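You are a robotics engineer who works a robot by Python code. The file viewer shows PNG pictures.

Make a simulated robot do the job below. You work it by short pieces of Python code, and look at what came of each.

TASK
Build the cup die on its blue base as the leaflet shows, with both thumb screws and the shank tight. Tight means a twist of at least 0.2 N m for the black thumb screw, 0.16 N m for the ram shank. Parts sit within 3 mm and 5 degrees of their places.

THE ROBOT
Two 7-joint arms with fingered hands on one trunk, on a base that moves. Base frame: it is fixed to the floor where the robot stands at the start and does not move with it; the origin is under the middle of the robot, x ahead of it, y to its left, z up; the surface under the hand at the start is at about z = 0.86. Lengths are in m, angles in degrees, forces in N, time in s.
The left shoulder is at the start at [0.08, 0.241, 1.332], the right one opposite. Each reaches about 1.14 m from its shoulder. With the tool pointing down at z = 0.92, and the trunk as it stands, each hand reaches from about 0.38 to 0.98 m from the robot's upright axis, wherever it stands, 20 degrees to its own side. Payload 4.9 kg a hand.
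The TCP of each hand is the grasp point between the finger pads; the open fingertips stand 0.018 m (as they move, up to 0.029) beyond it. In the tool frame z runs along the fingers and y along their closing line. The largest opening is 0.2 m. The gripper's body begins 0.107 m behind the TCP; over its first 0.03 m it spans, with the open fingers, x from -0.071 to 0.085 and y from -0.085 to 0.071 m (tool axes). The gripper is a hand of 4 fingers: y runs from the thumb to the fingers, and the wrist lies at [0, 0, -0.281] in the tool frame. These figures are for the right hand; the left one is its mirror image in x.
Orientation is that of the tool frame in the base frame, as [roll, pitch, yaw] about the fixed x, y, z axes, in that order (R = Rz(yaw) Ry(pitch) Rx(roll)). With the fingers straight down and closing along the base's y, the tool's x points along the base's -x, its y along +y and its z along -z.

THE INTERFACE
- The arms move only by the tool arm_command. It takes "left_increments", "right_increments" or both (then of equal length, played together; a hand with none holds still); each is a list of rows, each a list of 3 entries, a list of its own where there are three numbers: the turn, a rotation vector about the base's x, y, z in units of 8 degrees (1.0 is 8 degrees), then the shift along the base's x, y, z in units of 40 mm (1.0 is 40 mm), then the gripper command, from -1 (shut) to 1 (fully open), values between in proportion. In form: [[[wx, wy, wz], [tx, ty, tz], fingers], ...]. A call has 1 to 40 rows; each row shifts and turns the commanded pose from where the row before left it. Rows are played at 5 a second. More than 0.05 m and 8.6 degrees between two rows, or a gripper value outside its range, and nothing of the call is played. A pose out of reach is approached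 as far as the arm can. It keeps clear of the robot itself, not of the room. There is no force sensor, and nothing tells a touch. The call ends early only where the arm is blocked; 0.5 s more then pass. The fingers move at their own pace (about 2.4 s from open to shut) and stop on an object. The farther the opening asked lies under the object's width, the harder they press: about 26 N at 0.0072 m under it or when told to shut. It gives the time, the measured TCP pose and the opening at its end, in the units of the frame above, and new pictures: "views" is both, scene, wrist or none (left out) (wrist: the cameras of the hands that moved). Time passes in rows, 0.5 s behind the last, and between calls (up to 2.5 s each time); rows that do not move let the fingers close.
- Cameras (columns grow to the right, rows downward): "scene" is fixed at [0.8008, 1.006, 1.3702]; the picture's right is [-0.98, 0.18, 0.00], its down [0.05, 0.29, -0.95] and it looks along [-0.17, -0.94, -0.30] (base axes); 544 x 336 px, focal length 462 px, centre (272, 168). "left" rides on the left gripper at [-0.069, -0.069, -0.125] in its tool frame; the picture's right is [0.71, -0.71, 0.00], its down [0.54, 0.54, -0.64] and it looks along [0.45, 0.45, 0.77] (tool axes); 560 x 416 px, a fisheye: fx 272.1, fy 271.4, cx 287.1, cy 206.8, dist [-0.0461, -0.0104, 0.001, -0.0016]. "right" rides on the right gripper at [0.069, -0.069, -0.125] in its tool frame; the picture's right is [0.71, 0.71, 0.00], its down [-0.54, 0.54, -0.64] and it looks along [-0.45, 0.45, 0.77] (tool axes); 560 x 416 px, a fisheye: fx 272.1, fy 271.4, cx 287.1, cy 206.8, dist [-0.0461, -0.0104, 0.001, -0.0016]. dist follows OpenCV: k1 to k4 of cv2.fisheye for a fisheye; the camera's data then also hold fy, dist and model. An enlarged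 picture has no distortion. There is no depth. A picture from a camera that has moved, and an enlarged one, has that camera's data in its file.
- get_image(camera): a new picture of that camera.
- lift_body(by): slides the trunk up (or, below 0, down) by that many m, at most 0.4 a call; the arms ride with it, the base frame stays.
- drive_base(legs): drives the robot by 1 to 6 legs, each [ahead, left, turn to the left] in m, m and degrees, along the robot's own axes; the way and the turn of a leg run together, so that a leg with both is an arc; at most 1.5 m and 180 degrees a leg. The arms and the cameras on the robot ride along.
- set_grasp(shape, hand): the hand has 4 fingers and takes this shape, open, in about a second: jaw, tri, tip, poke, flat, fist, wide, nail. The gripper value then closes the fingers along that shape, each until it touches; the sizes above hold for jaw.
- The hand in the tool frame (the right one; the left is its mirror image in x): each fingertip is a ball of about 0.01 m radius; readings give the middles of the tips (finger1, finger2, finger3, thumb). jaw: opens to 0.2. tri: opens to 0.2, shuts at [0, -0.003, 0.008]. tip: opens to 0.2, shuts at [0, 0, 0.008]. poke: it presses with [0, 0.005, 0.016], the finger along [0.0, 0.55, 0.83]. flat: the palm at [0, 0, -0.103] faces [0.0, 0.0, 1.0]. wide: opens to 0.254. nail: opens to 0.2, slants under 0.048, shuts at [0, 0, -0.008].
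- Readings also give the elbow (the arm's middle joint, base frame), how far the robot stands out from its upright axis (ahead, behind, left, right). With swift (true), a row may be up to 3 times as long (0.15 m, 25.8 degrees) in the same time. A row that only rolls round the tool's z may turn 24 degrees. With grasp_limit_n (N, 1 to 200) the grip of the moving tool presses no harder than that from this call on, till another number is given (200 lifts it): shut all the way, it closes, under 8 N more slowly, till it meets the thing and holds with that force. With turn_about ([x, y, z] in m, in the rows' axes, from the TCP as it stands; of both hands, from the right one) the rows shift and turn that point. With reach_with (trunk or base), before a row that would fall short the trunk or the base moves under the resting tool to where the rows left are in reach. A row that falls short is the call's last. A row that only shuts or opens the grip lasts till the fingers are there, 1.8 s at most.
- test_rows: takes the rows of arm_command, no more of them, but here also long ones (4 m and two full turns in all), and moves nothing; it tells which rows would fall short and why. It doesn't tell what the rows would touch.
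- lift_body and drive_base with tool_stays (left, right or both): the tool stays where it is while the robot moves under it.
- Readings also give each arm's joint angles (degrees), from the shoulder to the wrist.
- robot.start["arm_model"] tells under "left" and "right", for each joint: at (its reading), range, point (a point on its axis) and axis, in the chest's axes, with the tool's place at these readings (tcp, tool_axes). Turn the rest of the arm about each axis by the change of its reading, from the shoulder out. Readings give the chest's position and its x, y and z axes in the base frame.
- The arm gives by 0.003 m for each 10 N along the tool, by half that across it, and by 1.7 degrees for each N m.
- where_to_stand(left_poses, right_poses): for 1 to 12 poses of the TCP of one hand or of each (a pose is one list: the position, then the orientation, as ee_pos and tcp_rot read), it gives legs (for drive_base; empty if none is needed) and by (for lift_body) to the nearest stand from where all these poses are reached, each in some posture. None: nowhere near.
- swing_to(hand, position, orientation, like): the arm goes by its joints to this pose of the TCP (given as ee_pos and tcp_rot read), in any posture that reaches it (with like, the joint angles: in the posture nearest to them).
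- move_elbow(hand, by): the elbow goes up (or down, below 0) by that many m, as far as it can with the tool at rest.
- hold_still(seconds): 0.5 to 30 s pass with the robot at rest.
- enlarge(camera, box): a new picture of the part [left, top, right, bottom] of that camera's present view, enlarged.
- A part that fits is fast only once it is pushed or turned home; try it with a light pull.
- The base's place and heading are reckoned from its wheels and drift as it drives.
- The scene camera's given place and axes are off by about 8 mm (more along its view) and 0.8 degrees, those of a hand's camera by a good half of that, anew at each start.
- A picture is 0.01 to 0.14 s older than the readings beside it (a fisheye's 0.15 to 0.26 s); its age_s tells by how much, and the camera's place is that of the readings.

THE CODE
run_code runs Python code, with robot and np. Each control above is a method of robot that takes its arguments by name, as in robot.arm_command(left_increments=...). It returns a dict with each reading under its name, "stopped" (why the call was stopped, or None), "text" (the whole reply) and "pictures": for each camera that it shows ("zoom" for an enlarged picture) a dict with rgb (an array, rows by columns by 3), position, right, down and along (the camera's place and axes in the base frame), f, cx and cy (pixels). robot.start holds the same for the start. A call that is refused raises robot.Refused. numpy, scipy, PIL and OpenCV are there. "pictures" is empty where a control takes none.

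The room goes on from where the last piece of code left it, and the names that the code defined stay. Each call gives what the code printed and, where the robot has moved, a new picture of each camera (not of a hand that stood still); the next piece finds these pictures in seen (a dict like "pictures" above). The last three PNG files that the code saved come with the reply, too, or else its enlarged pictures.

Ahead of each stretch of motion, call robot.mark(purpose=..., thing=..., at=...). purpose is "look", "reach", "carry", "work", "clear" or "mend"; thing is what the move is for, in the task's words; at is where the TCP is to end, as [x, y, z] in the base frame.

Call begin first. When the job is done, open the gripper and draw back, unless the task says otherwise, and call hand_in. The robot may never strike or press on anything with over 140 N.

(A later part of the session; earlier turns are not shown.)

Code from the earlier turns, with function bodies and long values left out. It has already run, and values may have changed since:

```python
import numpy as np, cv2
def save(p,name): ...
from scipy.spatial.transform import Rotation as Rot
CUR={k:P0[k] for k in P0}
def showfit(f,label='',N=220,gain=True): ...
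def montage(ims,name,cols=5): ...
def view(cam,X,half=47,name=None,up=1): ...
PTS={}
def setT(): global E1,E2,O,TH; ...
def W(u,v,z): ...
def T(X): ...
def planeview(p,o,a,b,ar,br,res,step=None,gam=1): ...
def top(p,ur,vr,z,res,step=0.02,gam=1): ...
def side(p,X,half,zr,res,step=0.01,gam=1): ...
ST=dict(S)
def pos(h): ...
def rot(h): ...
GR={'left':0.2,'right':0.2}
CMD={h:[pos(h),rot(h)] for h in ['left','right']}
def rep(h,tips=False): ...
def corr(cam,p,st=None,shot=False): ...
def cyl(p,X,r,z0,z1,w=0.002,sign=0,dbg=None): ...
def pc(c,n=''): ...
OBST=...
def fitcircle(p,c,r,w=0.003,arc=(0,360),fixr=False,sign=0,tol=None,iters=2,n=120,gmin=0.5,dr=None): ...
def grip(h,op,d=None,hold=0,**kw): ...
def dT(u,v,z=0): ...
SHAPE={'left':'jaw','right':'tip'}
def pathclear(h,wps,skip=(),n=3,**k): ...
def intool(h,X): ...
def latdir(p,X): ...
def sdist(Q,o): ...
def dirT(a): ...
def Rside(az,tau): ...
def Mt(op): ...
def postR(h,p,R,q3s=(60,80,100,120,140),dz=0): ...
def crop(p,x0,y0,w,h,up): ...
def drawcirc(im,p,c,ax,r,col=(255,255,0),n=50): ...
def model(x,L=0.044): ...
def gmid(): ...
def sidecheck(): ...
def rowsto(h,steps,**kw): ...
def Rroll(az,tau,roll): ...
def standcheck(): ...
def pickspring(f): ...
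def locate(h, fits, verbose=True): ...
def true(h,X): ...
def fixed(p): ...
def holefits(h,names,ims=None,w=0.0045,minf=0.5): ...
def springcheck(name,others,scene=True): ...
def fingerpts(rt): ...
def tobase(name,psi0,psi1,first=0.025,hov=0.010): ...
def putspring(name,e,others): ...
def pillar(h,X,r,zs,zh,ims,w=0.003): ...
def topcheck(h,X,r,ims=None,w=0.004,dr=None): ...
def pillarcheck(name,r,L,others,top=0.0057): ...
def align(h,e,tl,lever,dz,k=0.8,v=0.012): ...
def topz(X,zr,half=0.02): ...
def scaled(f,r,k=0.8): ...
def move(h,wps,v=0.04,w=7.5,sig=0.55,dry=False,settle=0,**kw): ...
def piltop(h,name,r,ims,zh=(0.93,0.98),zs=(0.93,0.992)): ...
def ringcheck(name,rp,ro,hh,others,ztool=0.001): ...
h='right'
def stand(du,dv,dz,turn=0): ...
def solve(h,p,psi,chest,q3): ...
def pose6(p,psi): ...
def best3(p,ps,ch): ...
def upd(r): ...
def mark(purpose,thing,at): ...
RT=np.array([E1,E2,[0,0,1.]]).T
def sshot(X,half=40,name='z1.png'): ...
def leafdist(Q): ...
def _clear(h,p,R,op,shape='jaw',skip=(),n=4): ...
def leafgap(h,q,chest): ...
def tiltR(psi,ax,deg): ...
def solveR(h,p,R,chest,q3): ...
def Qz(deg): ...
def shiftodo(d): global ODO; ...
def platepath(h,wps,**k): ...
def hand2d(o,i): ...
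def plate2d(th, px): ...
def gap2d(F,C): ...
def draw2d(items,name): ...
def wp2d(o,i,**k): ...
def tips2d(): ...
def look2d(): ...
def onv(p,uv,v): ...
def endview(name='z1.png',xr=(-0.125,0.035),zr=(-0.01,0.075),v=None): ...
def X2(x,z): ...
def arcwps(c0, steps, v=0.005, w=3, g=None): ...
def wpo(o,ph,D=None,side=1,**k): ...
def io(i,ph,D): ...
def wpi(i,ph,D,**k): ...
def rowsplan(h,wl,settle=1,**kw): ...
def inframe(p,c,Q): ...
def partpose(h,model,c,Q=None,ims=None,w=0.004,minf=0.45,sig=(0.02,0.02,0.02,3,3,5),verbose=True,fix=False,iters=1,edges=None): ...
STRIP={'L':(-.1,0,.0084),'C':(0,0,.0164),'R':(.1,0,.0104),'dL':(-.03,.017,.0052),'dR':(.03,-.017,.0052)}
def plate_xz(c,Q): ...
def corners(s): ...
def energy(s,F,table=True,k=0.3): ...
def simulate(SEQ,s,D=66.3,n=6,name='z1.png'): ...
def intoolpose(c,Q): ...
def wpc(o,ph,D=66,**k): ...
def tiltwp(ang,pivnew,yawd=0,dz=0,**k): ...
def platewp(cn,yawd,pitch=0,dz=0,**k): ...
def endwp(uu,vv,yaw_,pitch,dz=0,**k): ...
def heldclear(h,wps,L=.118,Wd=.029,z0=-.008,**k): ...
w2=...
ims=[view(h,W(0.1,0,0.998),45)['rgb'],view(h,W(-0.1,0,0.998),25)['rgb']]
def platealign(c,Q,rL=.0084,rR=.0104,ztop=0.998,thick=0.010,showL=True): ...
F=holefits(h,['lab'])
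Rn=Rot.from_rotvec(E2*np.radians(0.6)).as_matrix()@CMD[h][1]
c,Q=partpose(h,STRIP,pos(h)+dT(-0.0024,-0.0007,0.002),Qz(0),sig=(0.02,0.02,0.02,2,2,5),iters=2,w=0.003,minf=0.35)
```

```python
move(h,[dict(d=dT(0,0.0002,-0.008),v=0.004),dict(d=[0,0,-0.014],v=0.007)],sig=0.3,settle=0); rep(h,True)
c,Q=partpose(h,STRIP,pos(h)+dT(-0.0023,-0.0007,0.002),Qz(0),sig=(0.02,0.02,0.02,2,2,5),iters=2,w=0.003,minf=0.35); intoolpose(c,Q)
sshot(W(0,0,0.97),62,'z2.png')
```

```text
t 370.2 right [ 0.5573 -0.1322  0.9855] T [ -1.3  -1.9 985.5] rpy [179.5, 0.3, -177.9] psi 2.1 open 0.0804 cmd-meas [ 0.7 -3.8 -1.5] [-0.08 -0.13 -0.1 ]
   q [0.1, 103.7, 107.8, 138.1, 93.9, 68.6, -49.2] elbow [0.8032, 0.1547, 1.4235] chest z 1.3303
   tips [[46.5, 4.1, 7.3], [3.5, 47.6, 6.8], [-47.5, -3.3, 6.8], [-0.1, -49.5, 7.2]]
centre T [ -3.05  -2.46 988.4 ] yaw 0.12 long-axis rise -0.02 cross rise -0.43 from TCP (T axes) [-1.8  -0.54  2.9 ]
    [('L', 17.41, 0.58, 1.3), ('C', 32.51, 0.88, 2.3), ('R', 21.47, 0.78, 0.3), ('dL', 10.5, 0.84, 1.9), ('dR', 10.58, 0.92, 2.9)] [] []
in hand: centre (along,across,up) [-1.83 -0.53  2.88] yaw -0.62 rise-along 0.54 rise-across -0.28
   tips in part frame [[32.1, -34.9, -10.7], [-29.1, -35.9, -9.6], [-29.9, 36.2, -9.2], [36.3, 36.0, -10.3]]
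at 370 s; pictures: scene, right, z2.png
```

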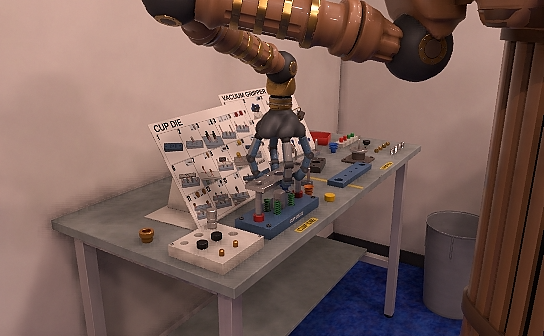

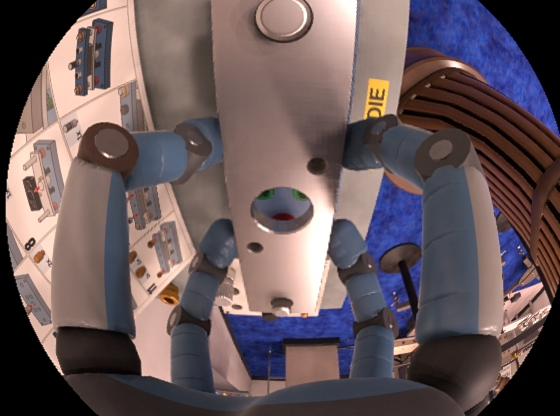

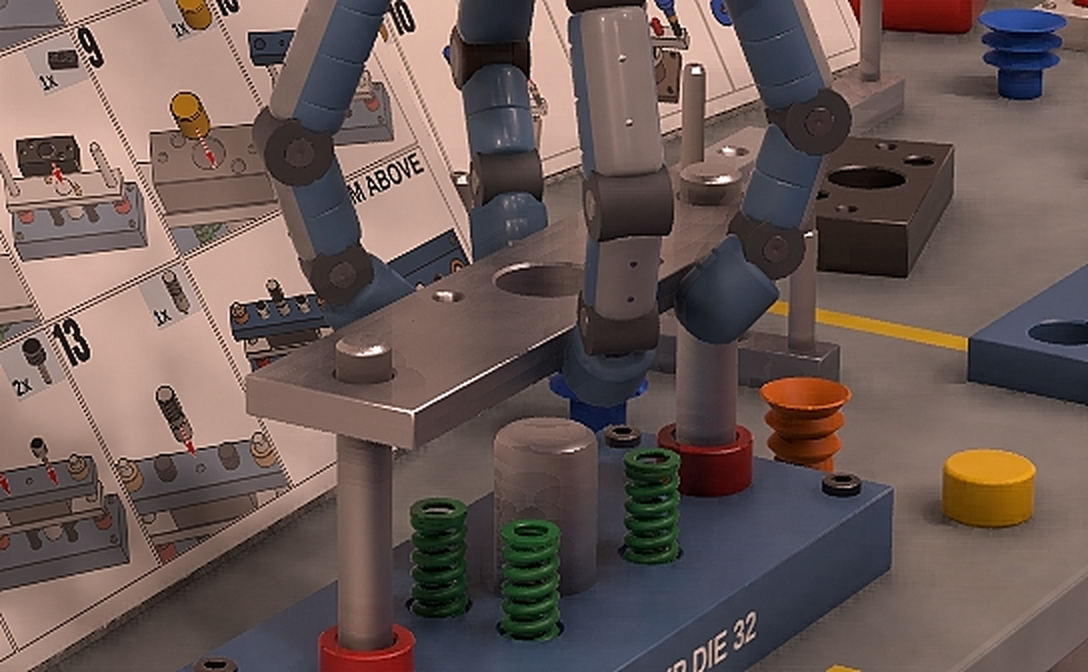

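```python
move(h,[dict(d=dT(0.0008,0.0003,-0.034),v=0.014),dict(d=[0,0,-0.0215],v=0.006)],sig=0.35,settle=1); rep(h,True)
c,Q=partpose(h,STRIP,pos(h)+dT(-0.002,-0.0006,0.0025),Qz(0),sig=(0.02,0.02,0.02,2,2,5),iters=2,w=0.003,minf=0.35); intoolpose(c,Q)
sshot(W(-0.02,0,0.93),55,'z2.png')
```

```text
t 372.3 right [ 0.5579 -0.1337  0.931 ] T [-6.00e-01 -4.00e-01  9.31e+02] rpy [179.7, 0.4, -178.1] psi 1.9 open 0.0804 cmd-meas [-0.2 -3.1 -2.5] [ 0.12 -0.02  0.1 ]
   q [2.2, 99.0, 114.4, 136.0, 101.7, 67.4, -50.9] elbow [0.8117, 0.1417, 1.3814] chest z 1.3303
   tips [[46.5, 4.1, 7.3], [3.5, 47.6, 6.8], [-47.5, -3.3, 6.8], [-0.1, -49.5, 7.2]]
centre T [ -2.84  -1.16 934.42] yaw -0.23 long-axis rise 0.07 cross rise -0.16 from TCP (T axes) [-2.27 -0.71  3.42]
    [('L', 18.2, 0.53, 0.1), ('C', 33.77, 0.69, 1.3), ('dL', 10.5, 0.9, 0.7), ('dR', 10.43, 0.88, 0.4)] [] []
in hand: centre (along,across,up) [-2.3  -0.69  3.4 ] yaw -0.77 rise-along 0.57 rise-across -0.22
   tips in part frame [[32.6, -34.6, -11.2], [-28.5, -35.8, -10.1], [-29.5, 36.3, -9.8], [36.6, 36.3, -10.8]]
at 372 s; pictures: scene, right, z2.png
```

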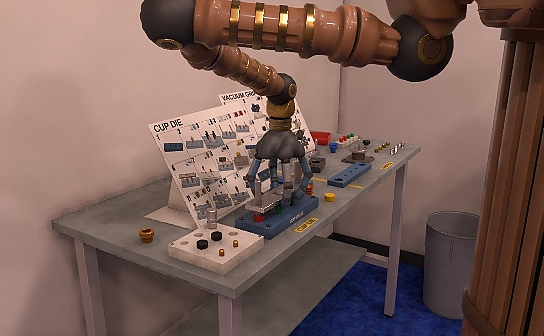

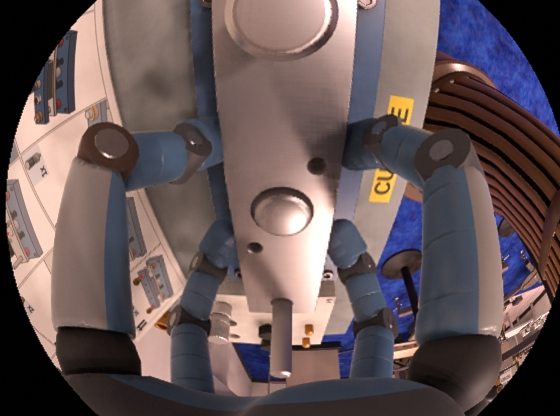

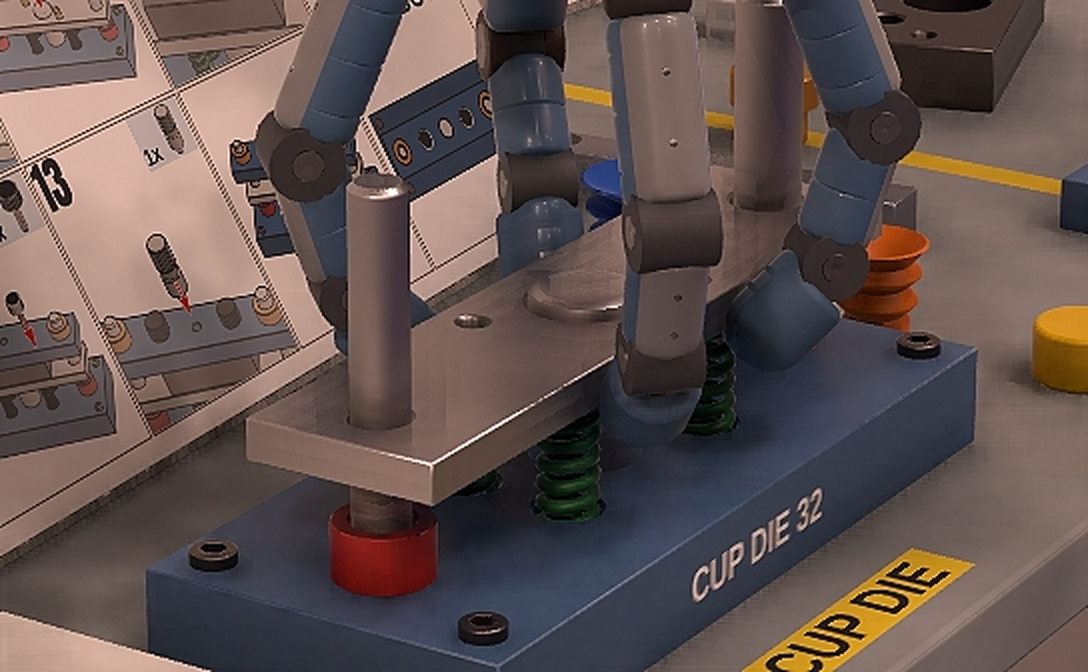

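```python
move(h,[dict(d=[0,0,-0.002],v=0.003)],sig=0.2); rep(h)
mark('clear','steel stripper plate',W(0,0,1.04))
grip(h,0.100,grasp_limit_n=200); rep(h,True)
move(h,[dict(d=[0,0,0.015],v=0.012),dict(d=dT(0,-0.005,0.10),v=0.035)],sig=0.5,settle=1); rep(h,True)
ims=[]; c,Q=partpose(h,{k:STRIP[k] for k in ('dL','dR')},W(-0.002,-0.001,0.9333),Qz(0),ims=ims,sig=(0.02,0.02,0.004,0.2,0.2,3),iters=2,w=0.004,minf=0.35)
F=holefits(h,['lab']); print([((T(f[1])-T(f[2]))*1e3).round(2).tolist() for f in F])
ps=view('scene',W(-0.03,0,0.93),55); im=planeview(ps,W(0,-0.02875,0),E1,np.array([0,0,1.]),(-0.135,0.135),(0.88,0.96),0.00025,0.01,0.8); save(im,'z1.png')
sshot(W(-0.27,-0.01,0.90),30,'z2.png')
```

```text
t 373.2 right [ 0.5575 -0.1337  0.9306] T [-3.000e-01 -7.000e-01  9.306e+02] rpy [179.6, 0.5, -178.1] psi 1.9 open 0.0805 cmd-meas [ 0.2 -3.1 -4.1] [0.02 0.07 0.1 ]
   q [2.3, 98.9, 114.5, 136.0, 102.0, 67.5, -51.2] elbow [0.8087, 0.1389, 1.3823] chest z 1.3304
t 375.3 right [ 0.5582 -0.1344  0.9269] T [-3.000e-01  3.000e-01  9.269e+02] rpy [179.5, 0.3, -178.0] psi 2.0 open 0.1003 cmd-meas [-0.5 -2.4 -0.4] [-0.08 -0.13 -0.  ]
   q [2.3, 98.6, 114.8, 135.7, 102.1, 67.3, -50.9] elbow [0.8124, 0.1384, 1.3796] chest z 1.3296
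   tips [[60.2, 0.0, 7.8], [-0.3, 60.3, 7.2], [-60.3, -0.2, 7.9], [-0.8, -59.5, 8.1]]
t 376.9 right [ 0.555  -0.1303  1.0421] T [-1.0000e+00 -4.9000e+00  1.0421e+03] rpy [179.7, 0.3, -178.1] psi 1.9 open 0.1003 cmd-meas [-0.9 -3.  -0.6] [ 0.12 -0.12  0.1 ]
   q [-2.2, 107.7, 99.9, 139.4, 85.6, 70.9, -47.1] elbow [0.8, 0.1674, 1.4592] chest z 1.3296
   tips [[60.2, 0.0, 7.8], [-0.3, 60.3, 7.2], [-60.3, -0.2, 7.9], [-0.8, -59.5, 8.1]]
centre T [-1.8800e+00 -3.0000e-02  9.3716e+02] yaw -0.39 long-axis rise -0.01 cross rise 0.01 from TCP (T axes) [  -0.84    4.87 -104.94]
    [('dL', 10.6, 0.88, 0.0), ('dR', 10.56, 0.82, 0.0)] [] []
[[-3.87, -1.2, 0.0], [-2.98, -1.86, -0.0]]
at 377 s; pictures: scene, right, z1.png, z2.png
```

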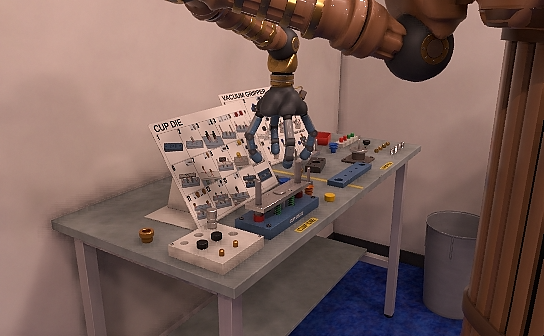

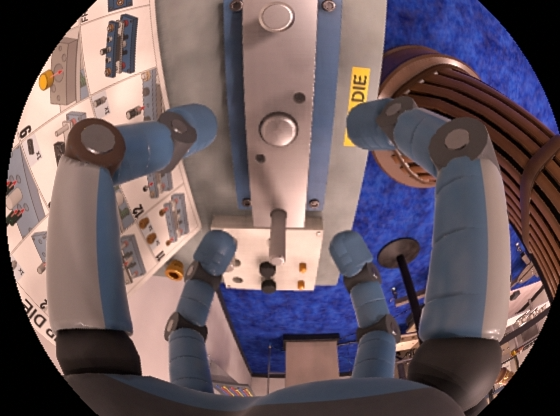

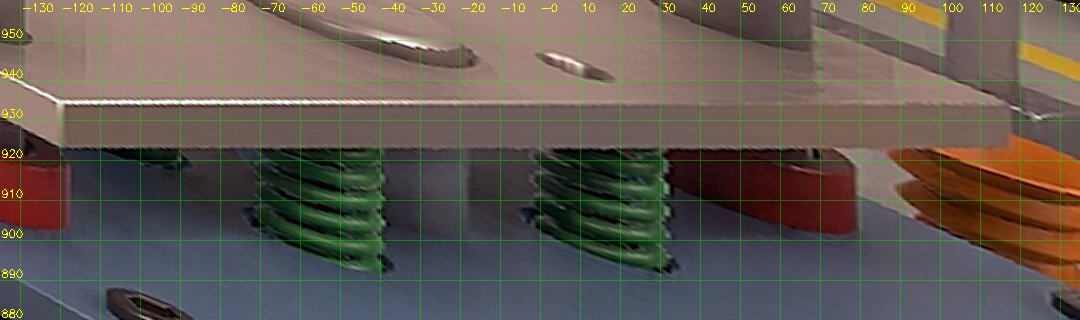

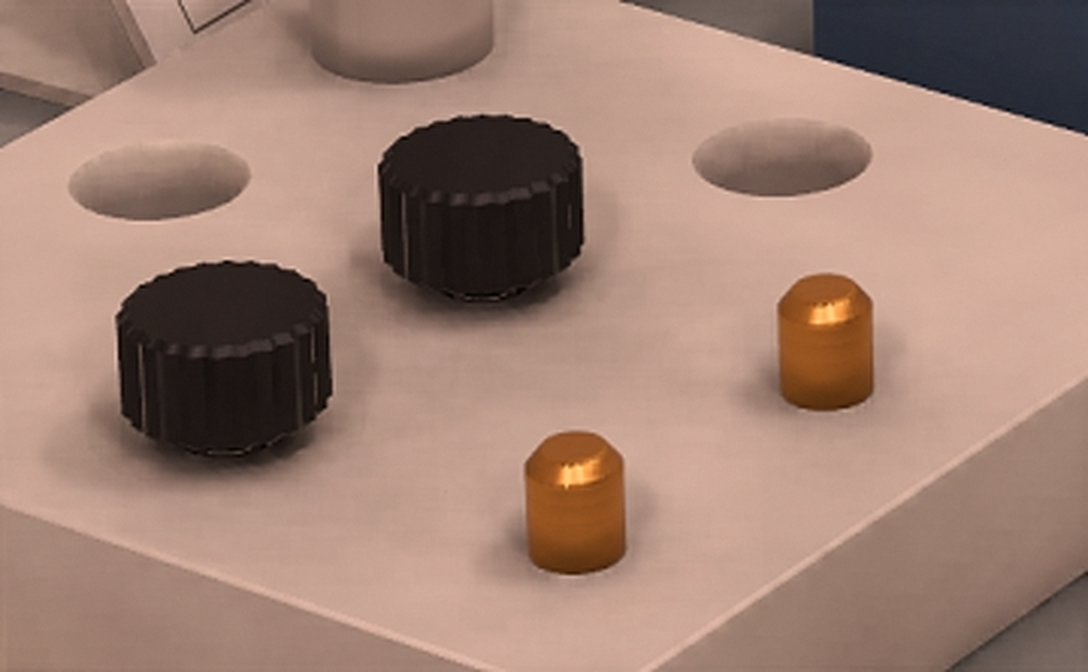

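```python
shiftodo(dT(0.0025,0.0015))
OBST['strip']=('b',-0.118,0.118,-0.029,0.029,0.9345) if OBST['tray'][0]=='b' else None
print(OBST['tray'],OBST['base'],OBST['punch'])
D=PTS['dowB']
mark('reach','brass dowel',[D[0],D[1],0.892])
r=upd(robot.set_grasp(shape='nail',hand=h)); SHAPE[h]='nail'; GR[h]=0.2; rep(h,True)
```

```text
('b', -0.322, -0.169, -0.059, 0.099, 0.8885) ('b', -0.13, 0.13, -0.054, 0.054, 0.8903814970256227) ('c', 0, 0, 0.016, 0.938432468747958)
t 377.8 right [ 0.5541 -0.1328  1.0418] T [   1.4   -3.8 1041.8] rpy [179.6, 0.3, -178.0] psi 2.0 open 0.1926 cmd-meas [-0.7 -3.4 -0.3] [ 0.02 -0.13 -0.  ]
   q [-2.2, 107.7, 99.9, 139.4, 85.6, 70.9, -47.1] elbow [0.7994, 0.1646, 1.4592] chest z 1.3296
   tips [[138.1, 0.1, -7.0], [0.5, 108.7, 8.3], [-142.9, 0.3, -11.0], [0.0, -107.7, 9.0]]
at 378 s; pictures: scene, right
```

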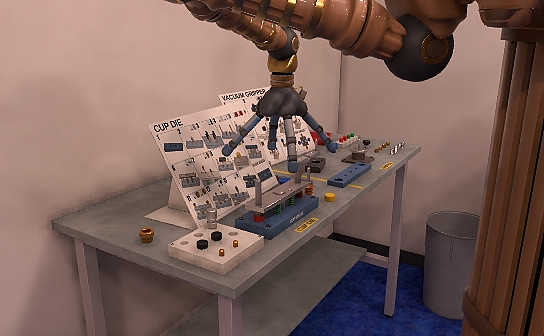

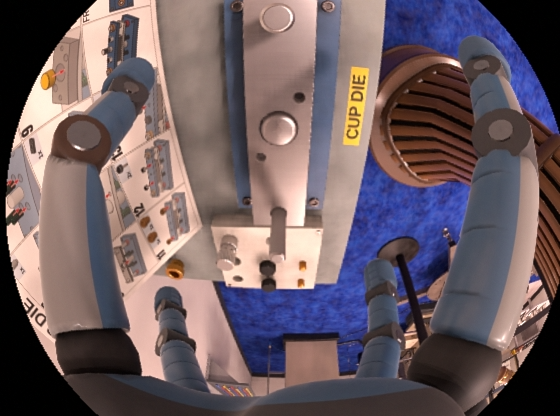

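```python
OBST['strip']=('b',-0.118,0.118,-0.029,0.029,0.9345)
_fp=fingerpts
def fingerpts(rt):
    if rt>0.14: return np.concatenate([np.linspace(a,b,8) for a,b in [([.143,.011],[.125,.03]),([.125,.03],[.10,.058]),([.10,.058],[.08,.08]),([.08,.08],[.054,.107])]])
    return _fp(rt)
wps=[dict(p=W(-0.19,-0.03,1.035),g=0.08,psi=1.4),dict(p=np.r_[D[:2],0.985],g=0.04),dict(p=np.r_[D[:2],0.925],g=0.024,v=0.025)]
pathclear(h,wps,n=5)
move(h,wps,settle=2); rep(h,True)
ims=[]; f=topcheck(h,np.r_[D[:2],0.9028],0.0037,ims,0.005,dr=0.0006)
ims.append(view(h,pos(h)-[0,0,0.01],60)['rgb']); montage(ims,'z1.png'); sshot(W(-0.245,-0.034,0.92),45,'z2.png')
```

```text
clear [(11.2, 'dowB', 'f2'), (18.0, 'tray', 'f2'), (19.5, 'scrB', 'th'), (23.0, 'dowA', 'f2'), (23.1, 'pilL', 'th')]
t 381.6 right [0.7011 0.0702 0.9255] T [-247.   -37.5  925.5] rpy [-179.9, -0.2, -178.5] psi 1.5 open 0.0236 cmd-meas [ 1.2 -3.4 -0.5] [ 0.11 -0.2  -0.1 ]
   q [-37.8, 100.7, 117.3, 139.6, 104.4, 64.3, -14.2] elbow [0.7435, 0.4359, 1.3915] chest z 1.3286
   tips [[142.6, -0.3, -9.2], [-0.4, 19.7, -8.4], [-145.2, -0.4, -11.1], [0.5, -22.5, -8.1]]
top [-245.46  -34.29  902.8 ] dia 7.93 0.92 tool [-1.29 -3.31 22.7 ]
at 382 s; pictures: scene, right, z1.png, z2.png
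```

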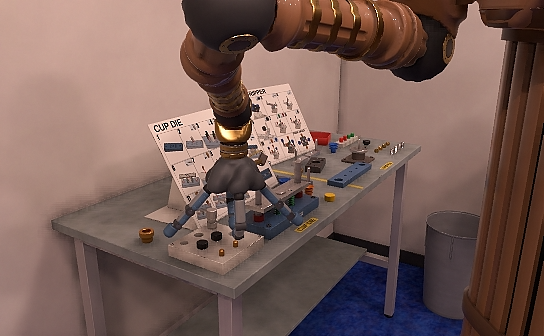

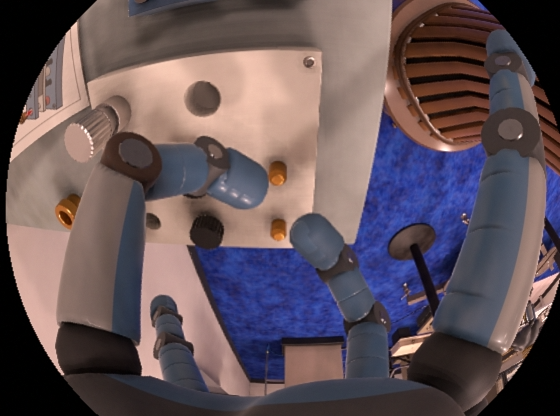

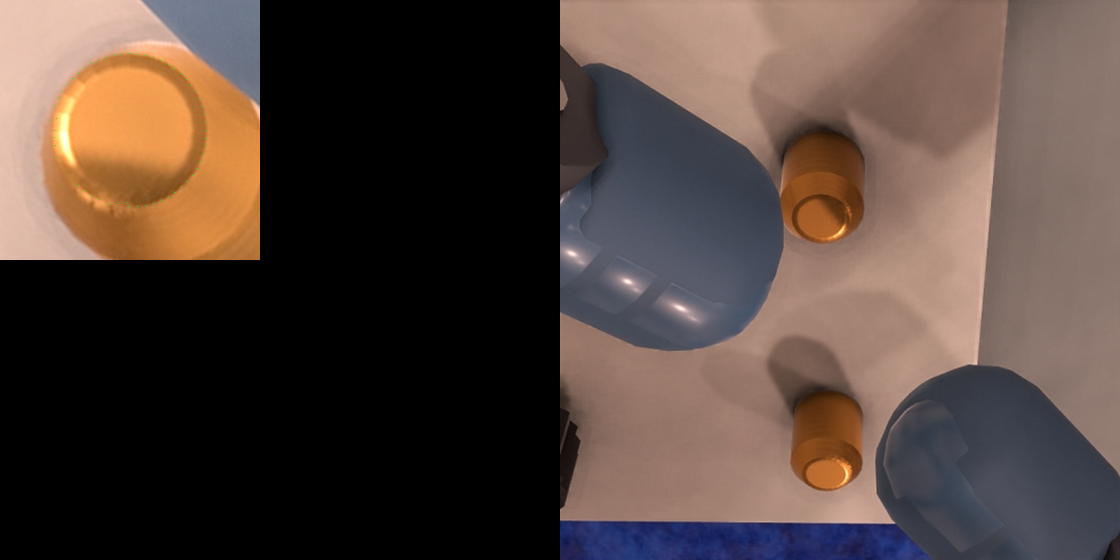

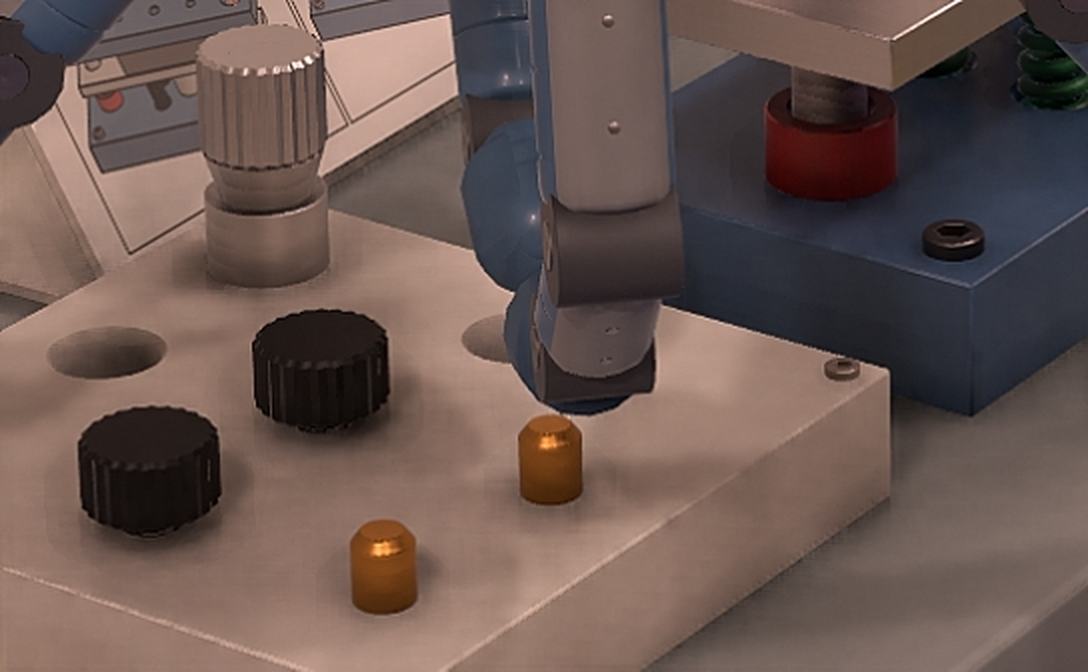

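```python
d=f['c']-(pos(h)+rot(h)@[0,-0.0007,0]); d[2]=0.8930-pos(h)[2]
move(h,[dict(d=d+[0,0,0.012],v=0.012),dict(d=[0,0,-0.012],v=0.006)],sig=0.4,settle=1); rep(h,True)
ims=[]; f=topcheck(h,np.r_[D[:2],0.9028],0.0039,ims,0.004,dr=0.0004)
ims.append(view(h,pos(h)+[0,0,0.004],45)['rgb']); montage(ims,'z1.png'); sshot(W(-0.245,-0.034,0.90),30,'z2.png')
```

```text
t 383.1 right [0.7036 0.0649 0.8934] T [-244.9  -32.   893.4] rpy [-179.9, -0.1, -178.5] psi 1.5 open 0.0234 cmd-meas [-0.  -0.7 -0.9] [ 0.1 -0.1 -0.1]
   q [-36.3, 97.5, 120.7, 137.4, 108.6, 64.0, -15.1] elbow [0.7489, 0.4293, 1.3684] chest z 1.3286
   tips [[140.8, -0.1, -8.9], [-0.2, 19.8, -8.2], [-145.2, -0.4, -11.1], [0.5, -22.5, -8.1]]
top [-242.44  -32.33  902.8 ] dia 7.9 0.91 tool [ 1.93 -1.52 -9.39]
at 383 s; pictures: scene, right, z1.png, z2.png
```

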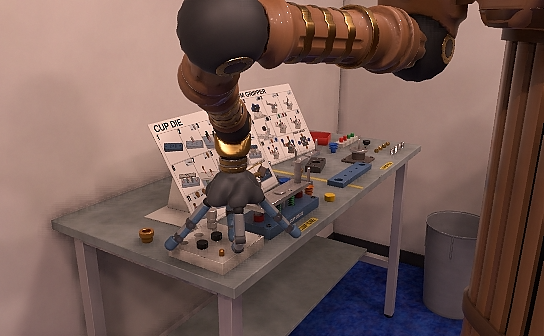

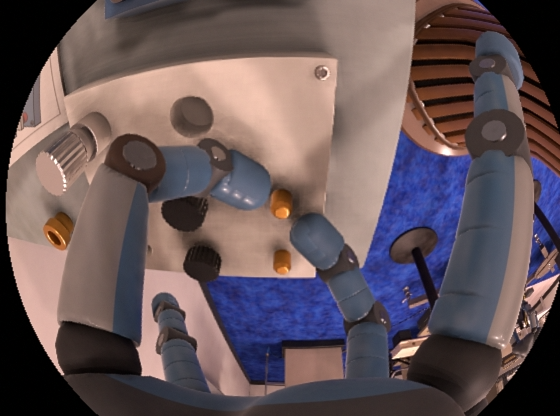

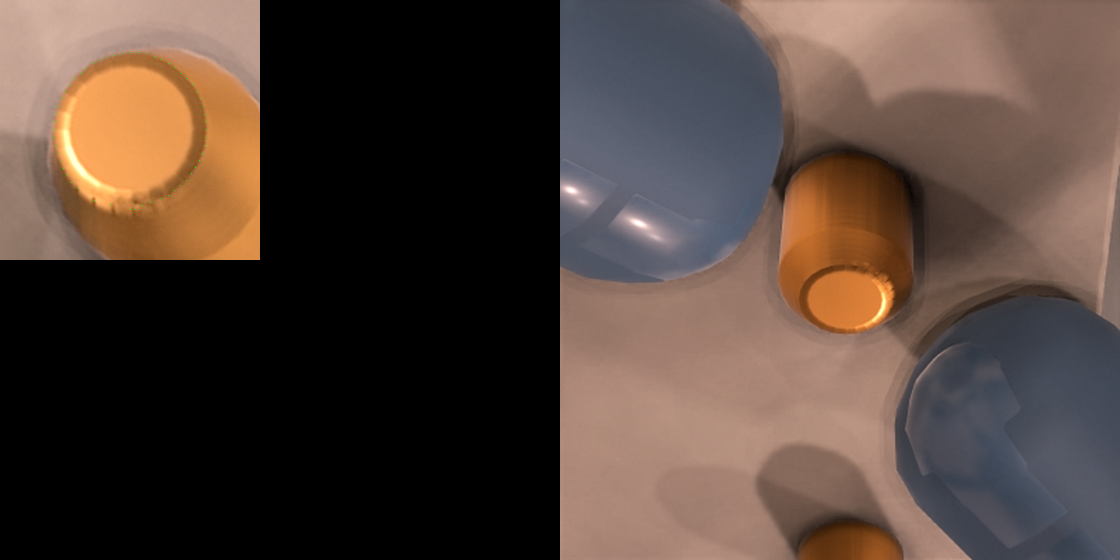

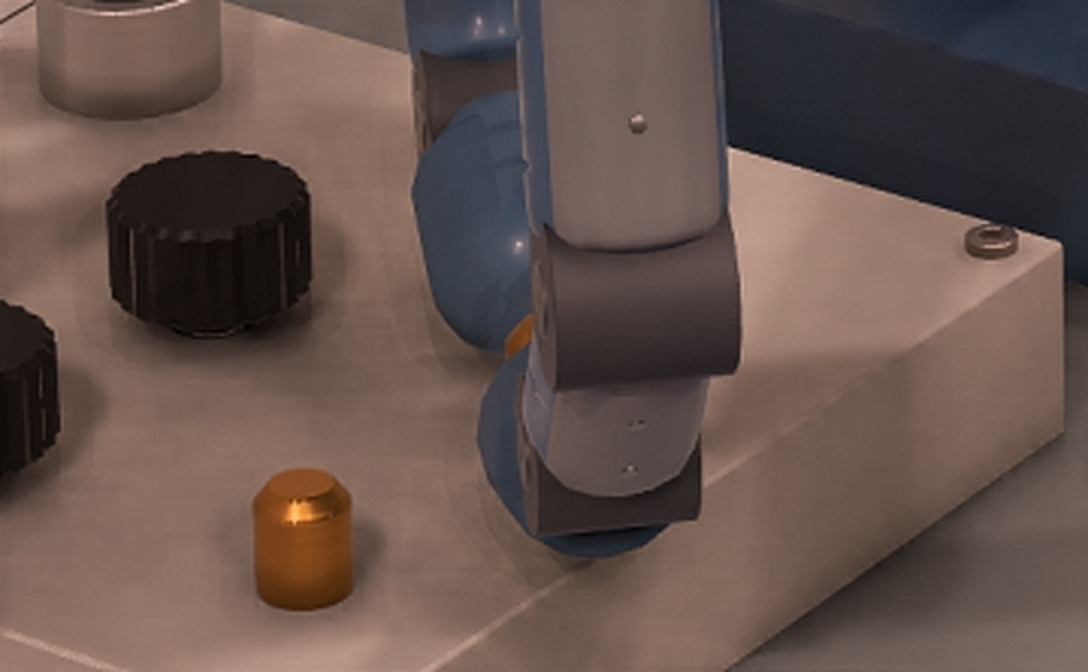

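```python
rep('right',True)
```

```text
t 383.1 right [0.7036 0.0649 0.8934] T [-244.9  -32.   893.4] rpy [-179.9, -0.1, -178.5] psi 1.5 open 0.0234 cmd-meas [-0.  -0.7 -0.9] [ 0.1 -0.1 -0.1]
   q [-36.3, 97.5, 120.7, 137.4, 108.6, 64.0, -15.1] elbow [0.7489, 0.4293, 1.3684] chest z 1.3286
   tips [[140.8, -0.1, -8.9], [-0.2, 19.8, -8.2], [-145.2, -0.4, -11.1], [0.5, -22.5, -8.1]]
at 383 s; pictures: none, as the robot has not moved
```

```python
print(OBST); print({k:(T(v)*1e3).round(1).tolist() for k,v in PTS.items()}); print(STRIP)
```

```text
{'shank': ('c', -0.196, 0.075, 0.0125, 0.9365), 'scrA': ('c', -0.295, 0.021, 0.013, 0.906), 'scrB': ('c', -0.246, 0.021, 0.013, 0.906), 'dowA': ('c', -0.295, -0.034, 0.006, 0.902), 'dowB': ('c', -0.246, -0.034, 0.006, 0.902), 'tray': ('b', -0.322, -0.169, -0.059, 0.099, 0.8885), 'base': ('b', -0.13, 0.13, -0.054, 0.054, 0.8903814970256227), 'table': ('b', -0.35, 1.1, -0.11, 0.53, 0.860739755437944), 'bluecup': ('c', 0.178, 0.092, 0.023, 0.905), 'orangecup': ('c', 0.172, -0.008, 0.016, 0.905), 'punch': ('c', 0, 0, 0.016, 0.938432468747958), 'stand': ('b', 0.575, 0.678, -0.022, 0.081, 0.874), 'disc': ('c', 0.627, 0.03, 0.037, 0.906), 'pin': ('c', 0.627, 0.03, 0.005, 0.96), 'bluecup2': ('c', 0.69, 0.165, 0.023, 0.905), 'knob': ('c', 0.885, 0.095, 0.02, 0.885), 'washer': ('c', 0.8, 0.095, 0.016, 0.872), 'buttons': ('b', 0.78, 0.98, 0.16, 0.21, 0.9), 'st0': ('c', 0.7905, -0.051, 0.0075, 0.89), 'br0': ('c', 0.79, 0.014, 0.009, 0.875), 'st1': ('c', 0.8355, -0.051, 0.0075, 0.89), 'br1': ('c', 0.8350000000000001, 0.014, 0.009, 0.875), 'st2': ('c', 0.8805, -0.051, 0.0075, 0.89), 'br2': ('c', 0.88, 0.014, 0.009, 0.875), 'st3': ('c', 0.9255, -0.051, 0.0075, 0.89), 'br3': ('c', 0.925, 0.014, 0.009, 0.875), 'barpin4': ('c', 0.63, 0.21, 0.005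, 0.935), 'sFR': ('c', 0.036, -0.0165, 0.009, 0.9225), 'barpin1': ('c', 0.272, 0.035, 0.005, 0.925), 'barpin2': ('c', 0.254, 0.198, 0.005, 0.925), 'barpin3': ('c', 0.447, 0.204, 0.005, 0.925), 'bar1': ('b', 0.243, 0.284, 0.022, 0.215, 0.876), 'bar2': ('b', 0.435, 0.64, 0.187, 0.224, 0.876), 'bush2': ('c', 0.333, 0.13, 0.017, 0.888), 'topplate': ('b', 0.312, 0.562, -0.05, 0.012, 0.879), 'pad': ('c', 0.193, -0.058, 0.016, 0.878), 'dieblock': ('r', 0.457, 0.127, 0.058, 0.0285, 17.0, 0.885), 'sBR': ('c', 0.036, 0.0165, 0.009, 0.9225), 'sBL': ('c', -0.036, 0.0165, 0.009, 0.9225), 'sFL': ('c', -0.036, -0.0165, 0.009, 0.9225), 'pilR': ('c', 0.1, 0, 0.01, 0.998), 'pilL': ('c', -0.1, 0, 0.008, 0.998), 'col1': ('c', 0.1, 0, 0.016, 0.907), 'col2': ('c', -0.1, 0, 0.014, 0.907), 'bush1': ('c', -0.2961, 0.2004, 0.018, 0.887), 'cupback': ('c', 0.117, 0.451, 0.02, 0.9), 'strip': ('b', -0.118, 0.118, -0.029, 0.029, 0.9345)}
{'bush2': [337.1, 130.8, 886.9], 'col2': [336.0, 199.4, 875.8], 'db_c': [457.3, 125.9, 884.0], 'db_d1': [423.5, 132.8, 884.0], 'db_t1': [412.5, 111.5, 884.0], 'hC': [0.0, 0.0, 890.4], 'hL': [-100.3, 0.1, 890.3], 'hR': [99.7, 0.1, 890.2], 'pad': [193.2, -59.8, 877.4], 'sBL': [-36.2, 16.4, 890.3], 'sBR': [35.9, 16.7, 890.3], 'sFL': [-36.2, -16.6, 890.3], 'sFR': [35.7, -16.6, 890.3], 'tp_big': [336.0, -21.7, 878.0], 'tp_c': [435.6, -22.5, 878.0], 'tp_s1': [388.7, -21.7, 878.0], 'tp_s2': [482.1, -22.0, 878.0], 'tp_small': [535.1, -22.1, 878.0], 'lab0': [-50.4, -76.0, 860.5], 'lab1': [49.7, -75.9, 860.5], 'lab2': [49.7, -96.0, 860.5], 'lab3': [-50.4, -96.0, 860.5], 'trBL': [-322.5, 99.8, 888.4], 'trFL': [-323.8, -58.9, 888.5], 'trBR': [-167.8, 100.6, 888.5], 'trFR': [-167.3, -59.6, 888.4], 'strip': [-62.1, 423.6, 870.5], 'dowA': [-295.3, -34.3, 902.0], 'dowB': [-245.3, -34.3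, 902.0], 'scrA': [-295.1, 20.7, 906.0], 'scrB': [-245.1, 20.6, 906.0], 'shank': [-195.3, 75.9, 936.5], 'bush1': [-296.1, 200.4, 887.0]}
{'L': (-0.1, 0, 0.0084), 'C': (0, 0, 0.0164), 'R': (0.1, 0, 0.0104), 'dL': (-0.03, 0.017, 0.0052), 'dR': (0.03, -0.017, 0.0052)}
at 383 s; pictures: none, as the robot has not moved
```

```python
h='right'
r=upd(robot.get_image(camera='right')); r=upd(robot.get_image(camera='scene'))
save(CUR['right'],'z1.png')
p=view(h,np.r_[D[:2],0.897],50); save(p,'z2.png')
sshot(np.r_[D[:2],0.9],30,'z3.png')
```

```text
at 383 s; pictures: z1.png, z2.png, z3.png
```

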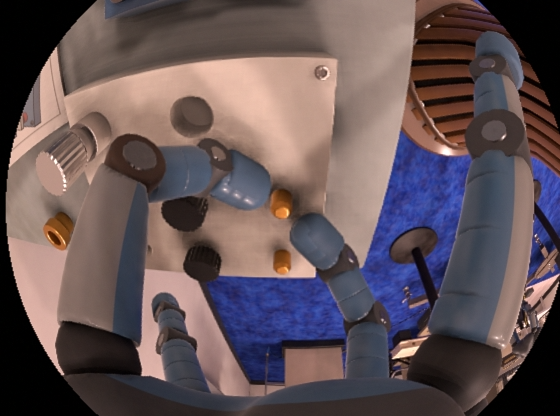

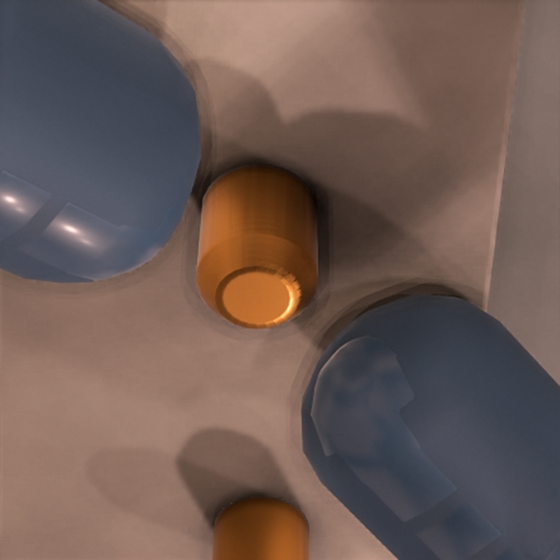

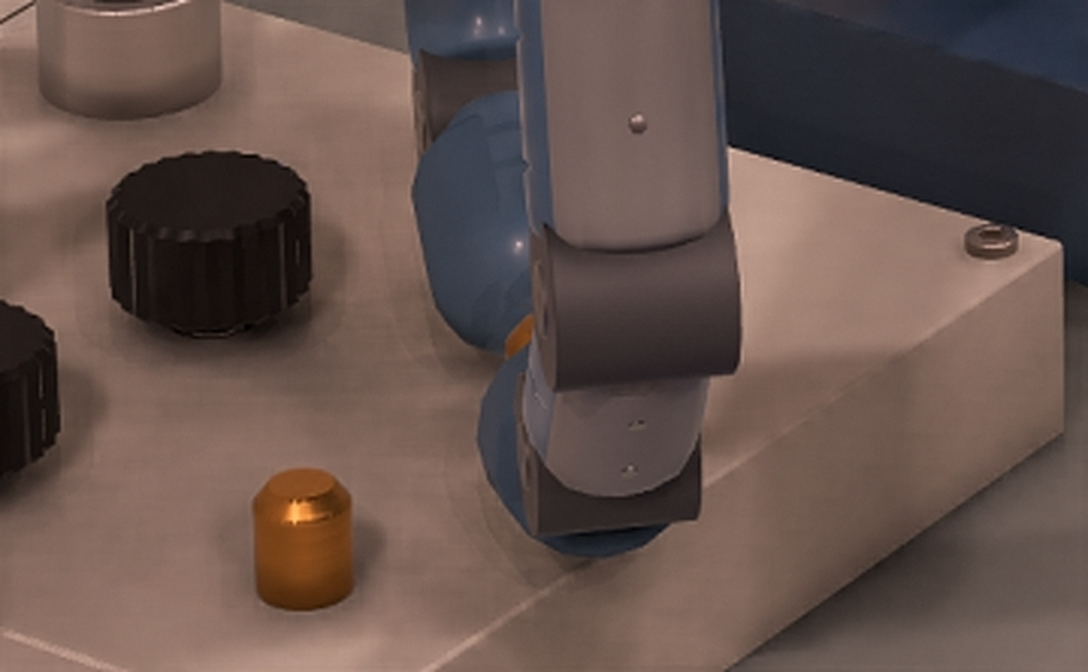

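```python
ims=[]
fs={}
for k,r_ in (('dowB',.004),('dowA',.004)):
    X=PTS[k].copy(); X[2]=.9028
    p=view(h,X,16); f=fitcircle(p,X,r_,0.003,dr=0.0005); fs[k]=f; ims.append(showfit(f,k,260))
    print(k,(T(f['c'])*1e3).round(2),round(f['r']*2e3,2),round(f['frac'],2),intool(h,f['c']))
X=PTS['scrA'].copy(); p=view(h,X,28); f=fitcircle(p,X,.013,0.004,dr=0.0008); ims.append(showfit(f,'scrA',260)); print('scrA',(T(f['c'])*1e3).round(2),round(f['r']*2e3,2),round(f['frac'],2))
X=W(-.1953,.0207,.8885); p=view(h,X,30); f=fitcircle(p,X,.010,0.005,dr=0.003); ims.append(showfit(f,'hole',260)); print('hole',(T(f['c'])*1e3).round(2),round(f['r']*2e3,2),round(f['frac'],2))
montage(ims,'z1.png')
im=top(view(h,W(-.245,-.02,.8885),130),(-.34,-.15),(-.075,.06),.8885,0.00022,0.01,0.8); save(im,'z2.png')
print(CUR[h]['position'],T(corr(h,CUR[h])['position']))
```

```text
dowB [-242.47  -32.01  902.8 ] 7.5 0.91 [ 1.68 -1.72 -9.39]
dowA [-296.08  -36.95  902.8 ] 7.19 0.34 [-32.83  39.59  -9.53]
scrA [-291.35   21.88  906.  ] 25.13 0.45
hole [-199.11   23.11  888.5 ] 19.7 0.12
[0.6352 0.0015 1.0182] [-0.15064386 -0.035729    1.00931248]
at 383 s; pictures: z1.png, z2.png
```

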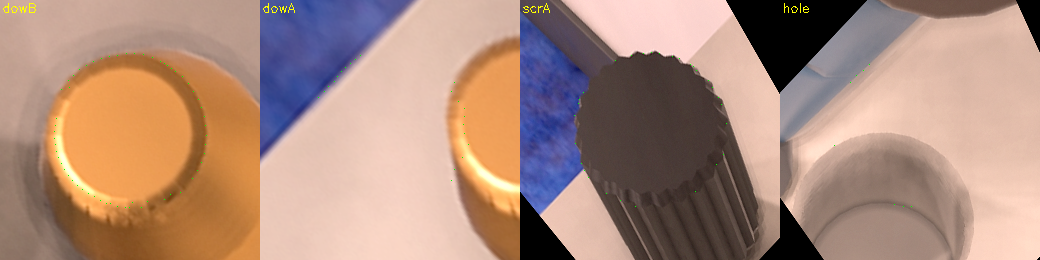

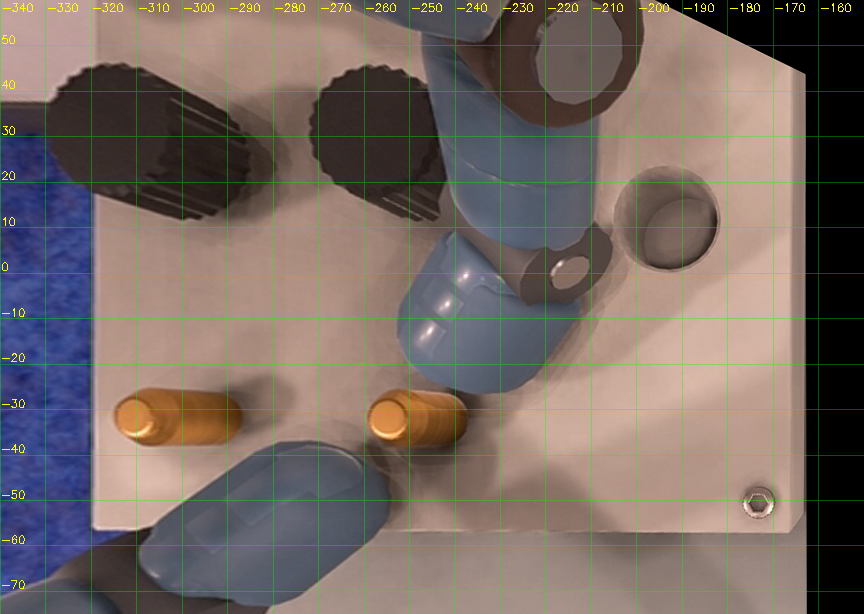

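```python
tp=pos(h)+np.array(ST['right_fingertips'])@rot(h).T
print((np.array([T(x) for x in tp])*1e3).round(1))
ims=[]
for X in (tp[3],tp[1],PTS['dowA']):
    p=view('scene',np.r_[X[:2],0.9],22); ims.append(side(p,X,0.022,(0.878,0.925),0.00012,0.005,0.7))
montage(ims,'z1.png')
```

```text
[[-145.  -131.3  902.5]
 [-259.   -45.9  901.6]
 [-347.5   70.7  904.2]
 [-228.7  -16.5  901.5]]
at 383 s; pictures: z1.png
```

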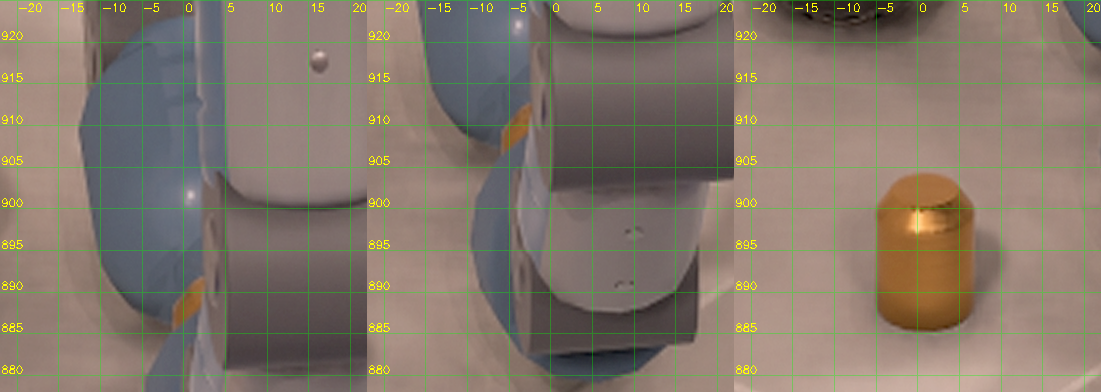

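```python
r=grip(h,0.0,hold=1,grasp_limit_n=6,views='wrist'); rep(h,True)
p=view(h,np.r_[D[:2],0.897],50); save(p,'z2.png')
```

```text
Traceback (most recent call last):
  File "code207", line 1, in <module>
    r=grip(h,0.0,hold=1,grasp_limit_n=6,views='wrist'); rep(h,True)
  File "code28", line 7, in grip
    return play(h,rows,out,**kw)
  File "code34", line 6, in play
    r=upd(robot.arm_command(**{h+'_increments':rows[i:i+40]},views='both' if last else 'none',**kw))
          ~~~~~~~~~~~~~~~~~^^^^^^^^^^^^^^^^^^^^^^^^^^^^^^^^^^^^^^^^^^^^^^^^^^^^^^^^^^^^^^^^^^^^^^^^
TypeError: __main__.Robot.__getattr__.<locals>.call() got multiple values for keyword argument 'views'
at 383 s; pictures: none, as the robot has not moved
```

```python
r=grip(h,0.0,hold=1,grasp_limit_n=6); rep(h,True)
p=view(h,np.r_[D[:2],0.897],50); save(p,'z2.png')
```

```text
t 384.8 right [0.7031 0.0652 0.8934] T [-244.7  -32.6  893.4] rpy [-179.9, -0.2, -178.5] psi 1.5 open 0.007 cmd-meas [ 0.5 -1.  -0.9] [ 0.11 -0.2  -0.1 ]
   q [-36.3, 97.5, 120.8, 137.5, 108.6, 64.0, -15.1] elbow [0.7489, 0.429, 1.3675] chest z 1.3286
   tips [[126.2, -0.4, 1.3], [0.1, 14.4, -8.2], [-129.1, -0.1, 0.5], [0.1, -12.2, -7.8]]
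at 385 s; pictures: scene, right, z2.png
```

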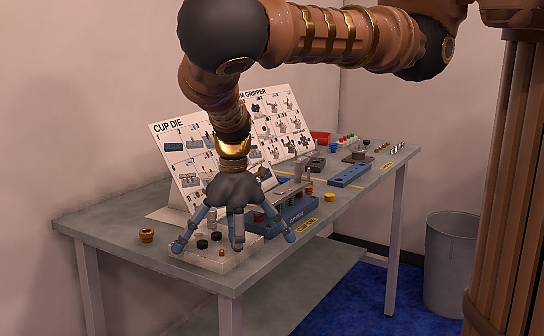

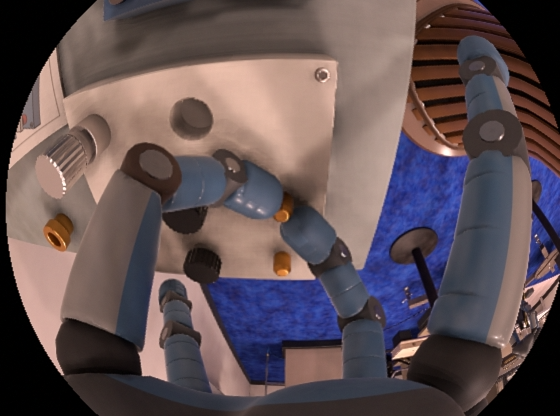

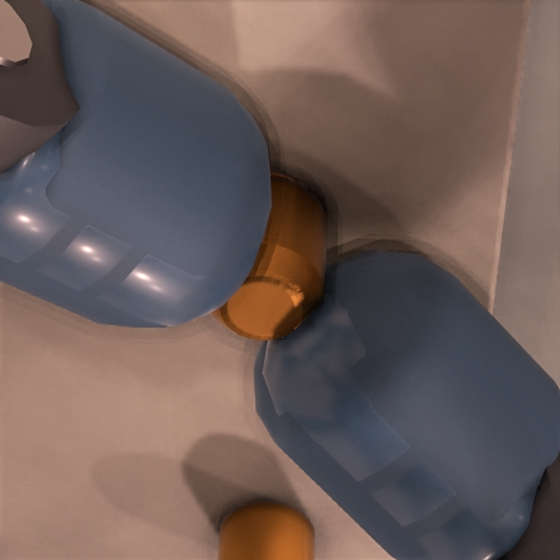

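```python
mark('carry','brass dowel',W(.03,-.017,.94))
r=rowsto(h,[((0,0,.004),0.0),((0,0,.007),0.0),((0,0,.008),0.0),((0,0,.008),0.0),((0,0,.008),0.0),((0,0,0),0.0)]); rep(h,True)
p=view(h,pos(h),40); save(p,'z2.png')
sshot(pos(h)-[0,0,.01],25,'z3.png')
```

```text
t 386.3 right [0.7036 0.0654 0.9293] T [-245.2  -32.4  929.3] rpy [-179.9, -0.1, -178.5] psi 1.5 open 0.007 cmd-meas [-0.  -1.2 -1.8] [ 0.1 -0.1 -0.1]
   q [-37.5, 100.9, 116.6, 139.3, 103.6, 64.6, -14.0] elbow [0.7405, 0.4355, 1.3976] chest z 1.3286
   tips [[115.6, -0.8, 6.4], [0.1, 14.4, -8.2], [-116.1, 0.1, 7.1], [0.1, -12.2, -7.8]]
at 386 s; pictures: scene, right, z2.png, z3.png
```

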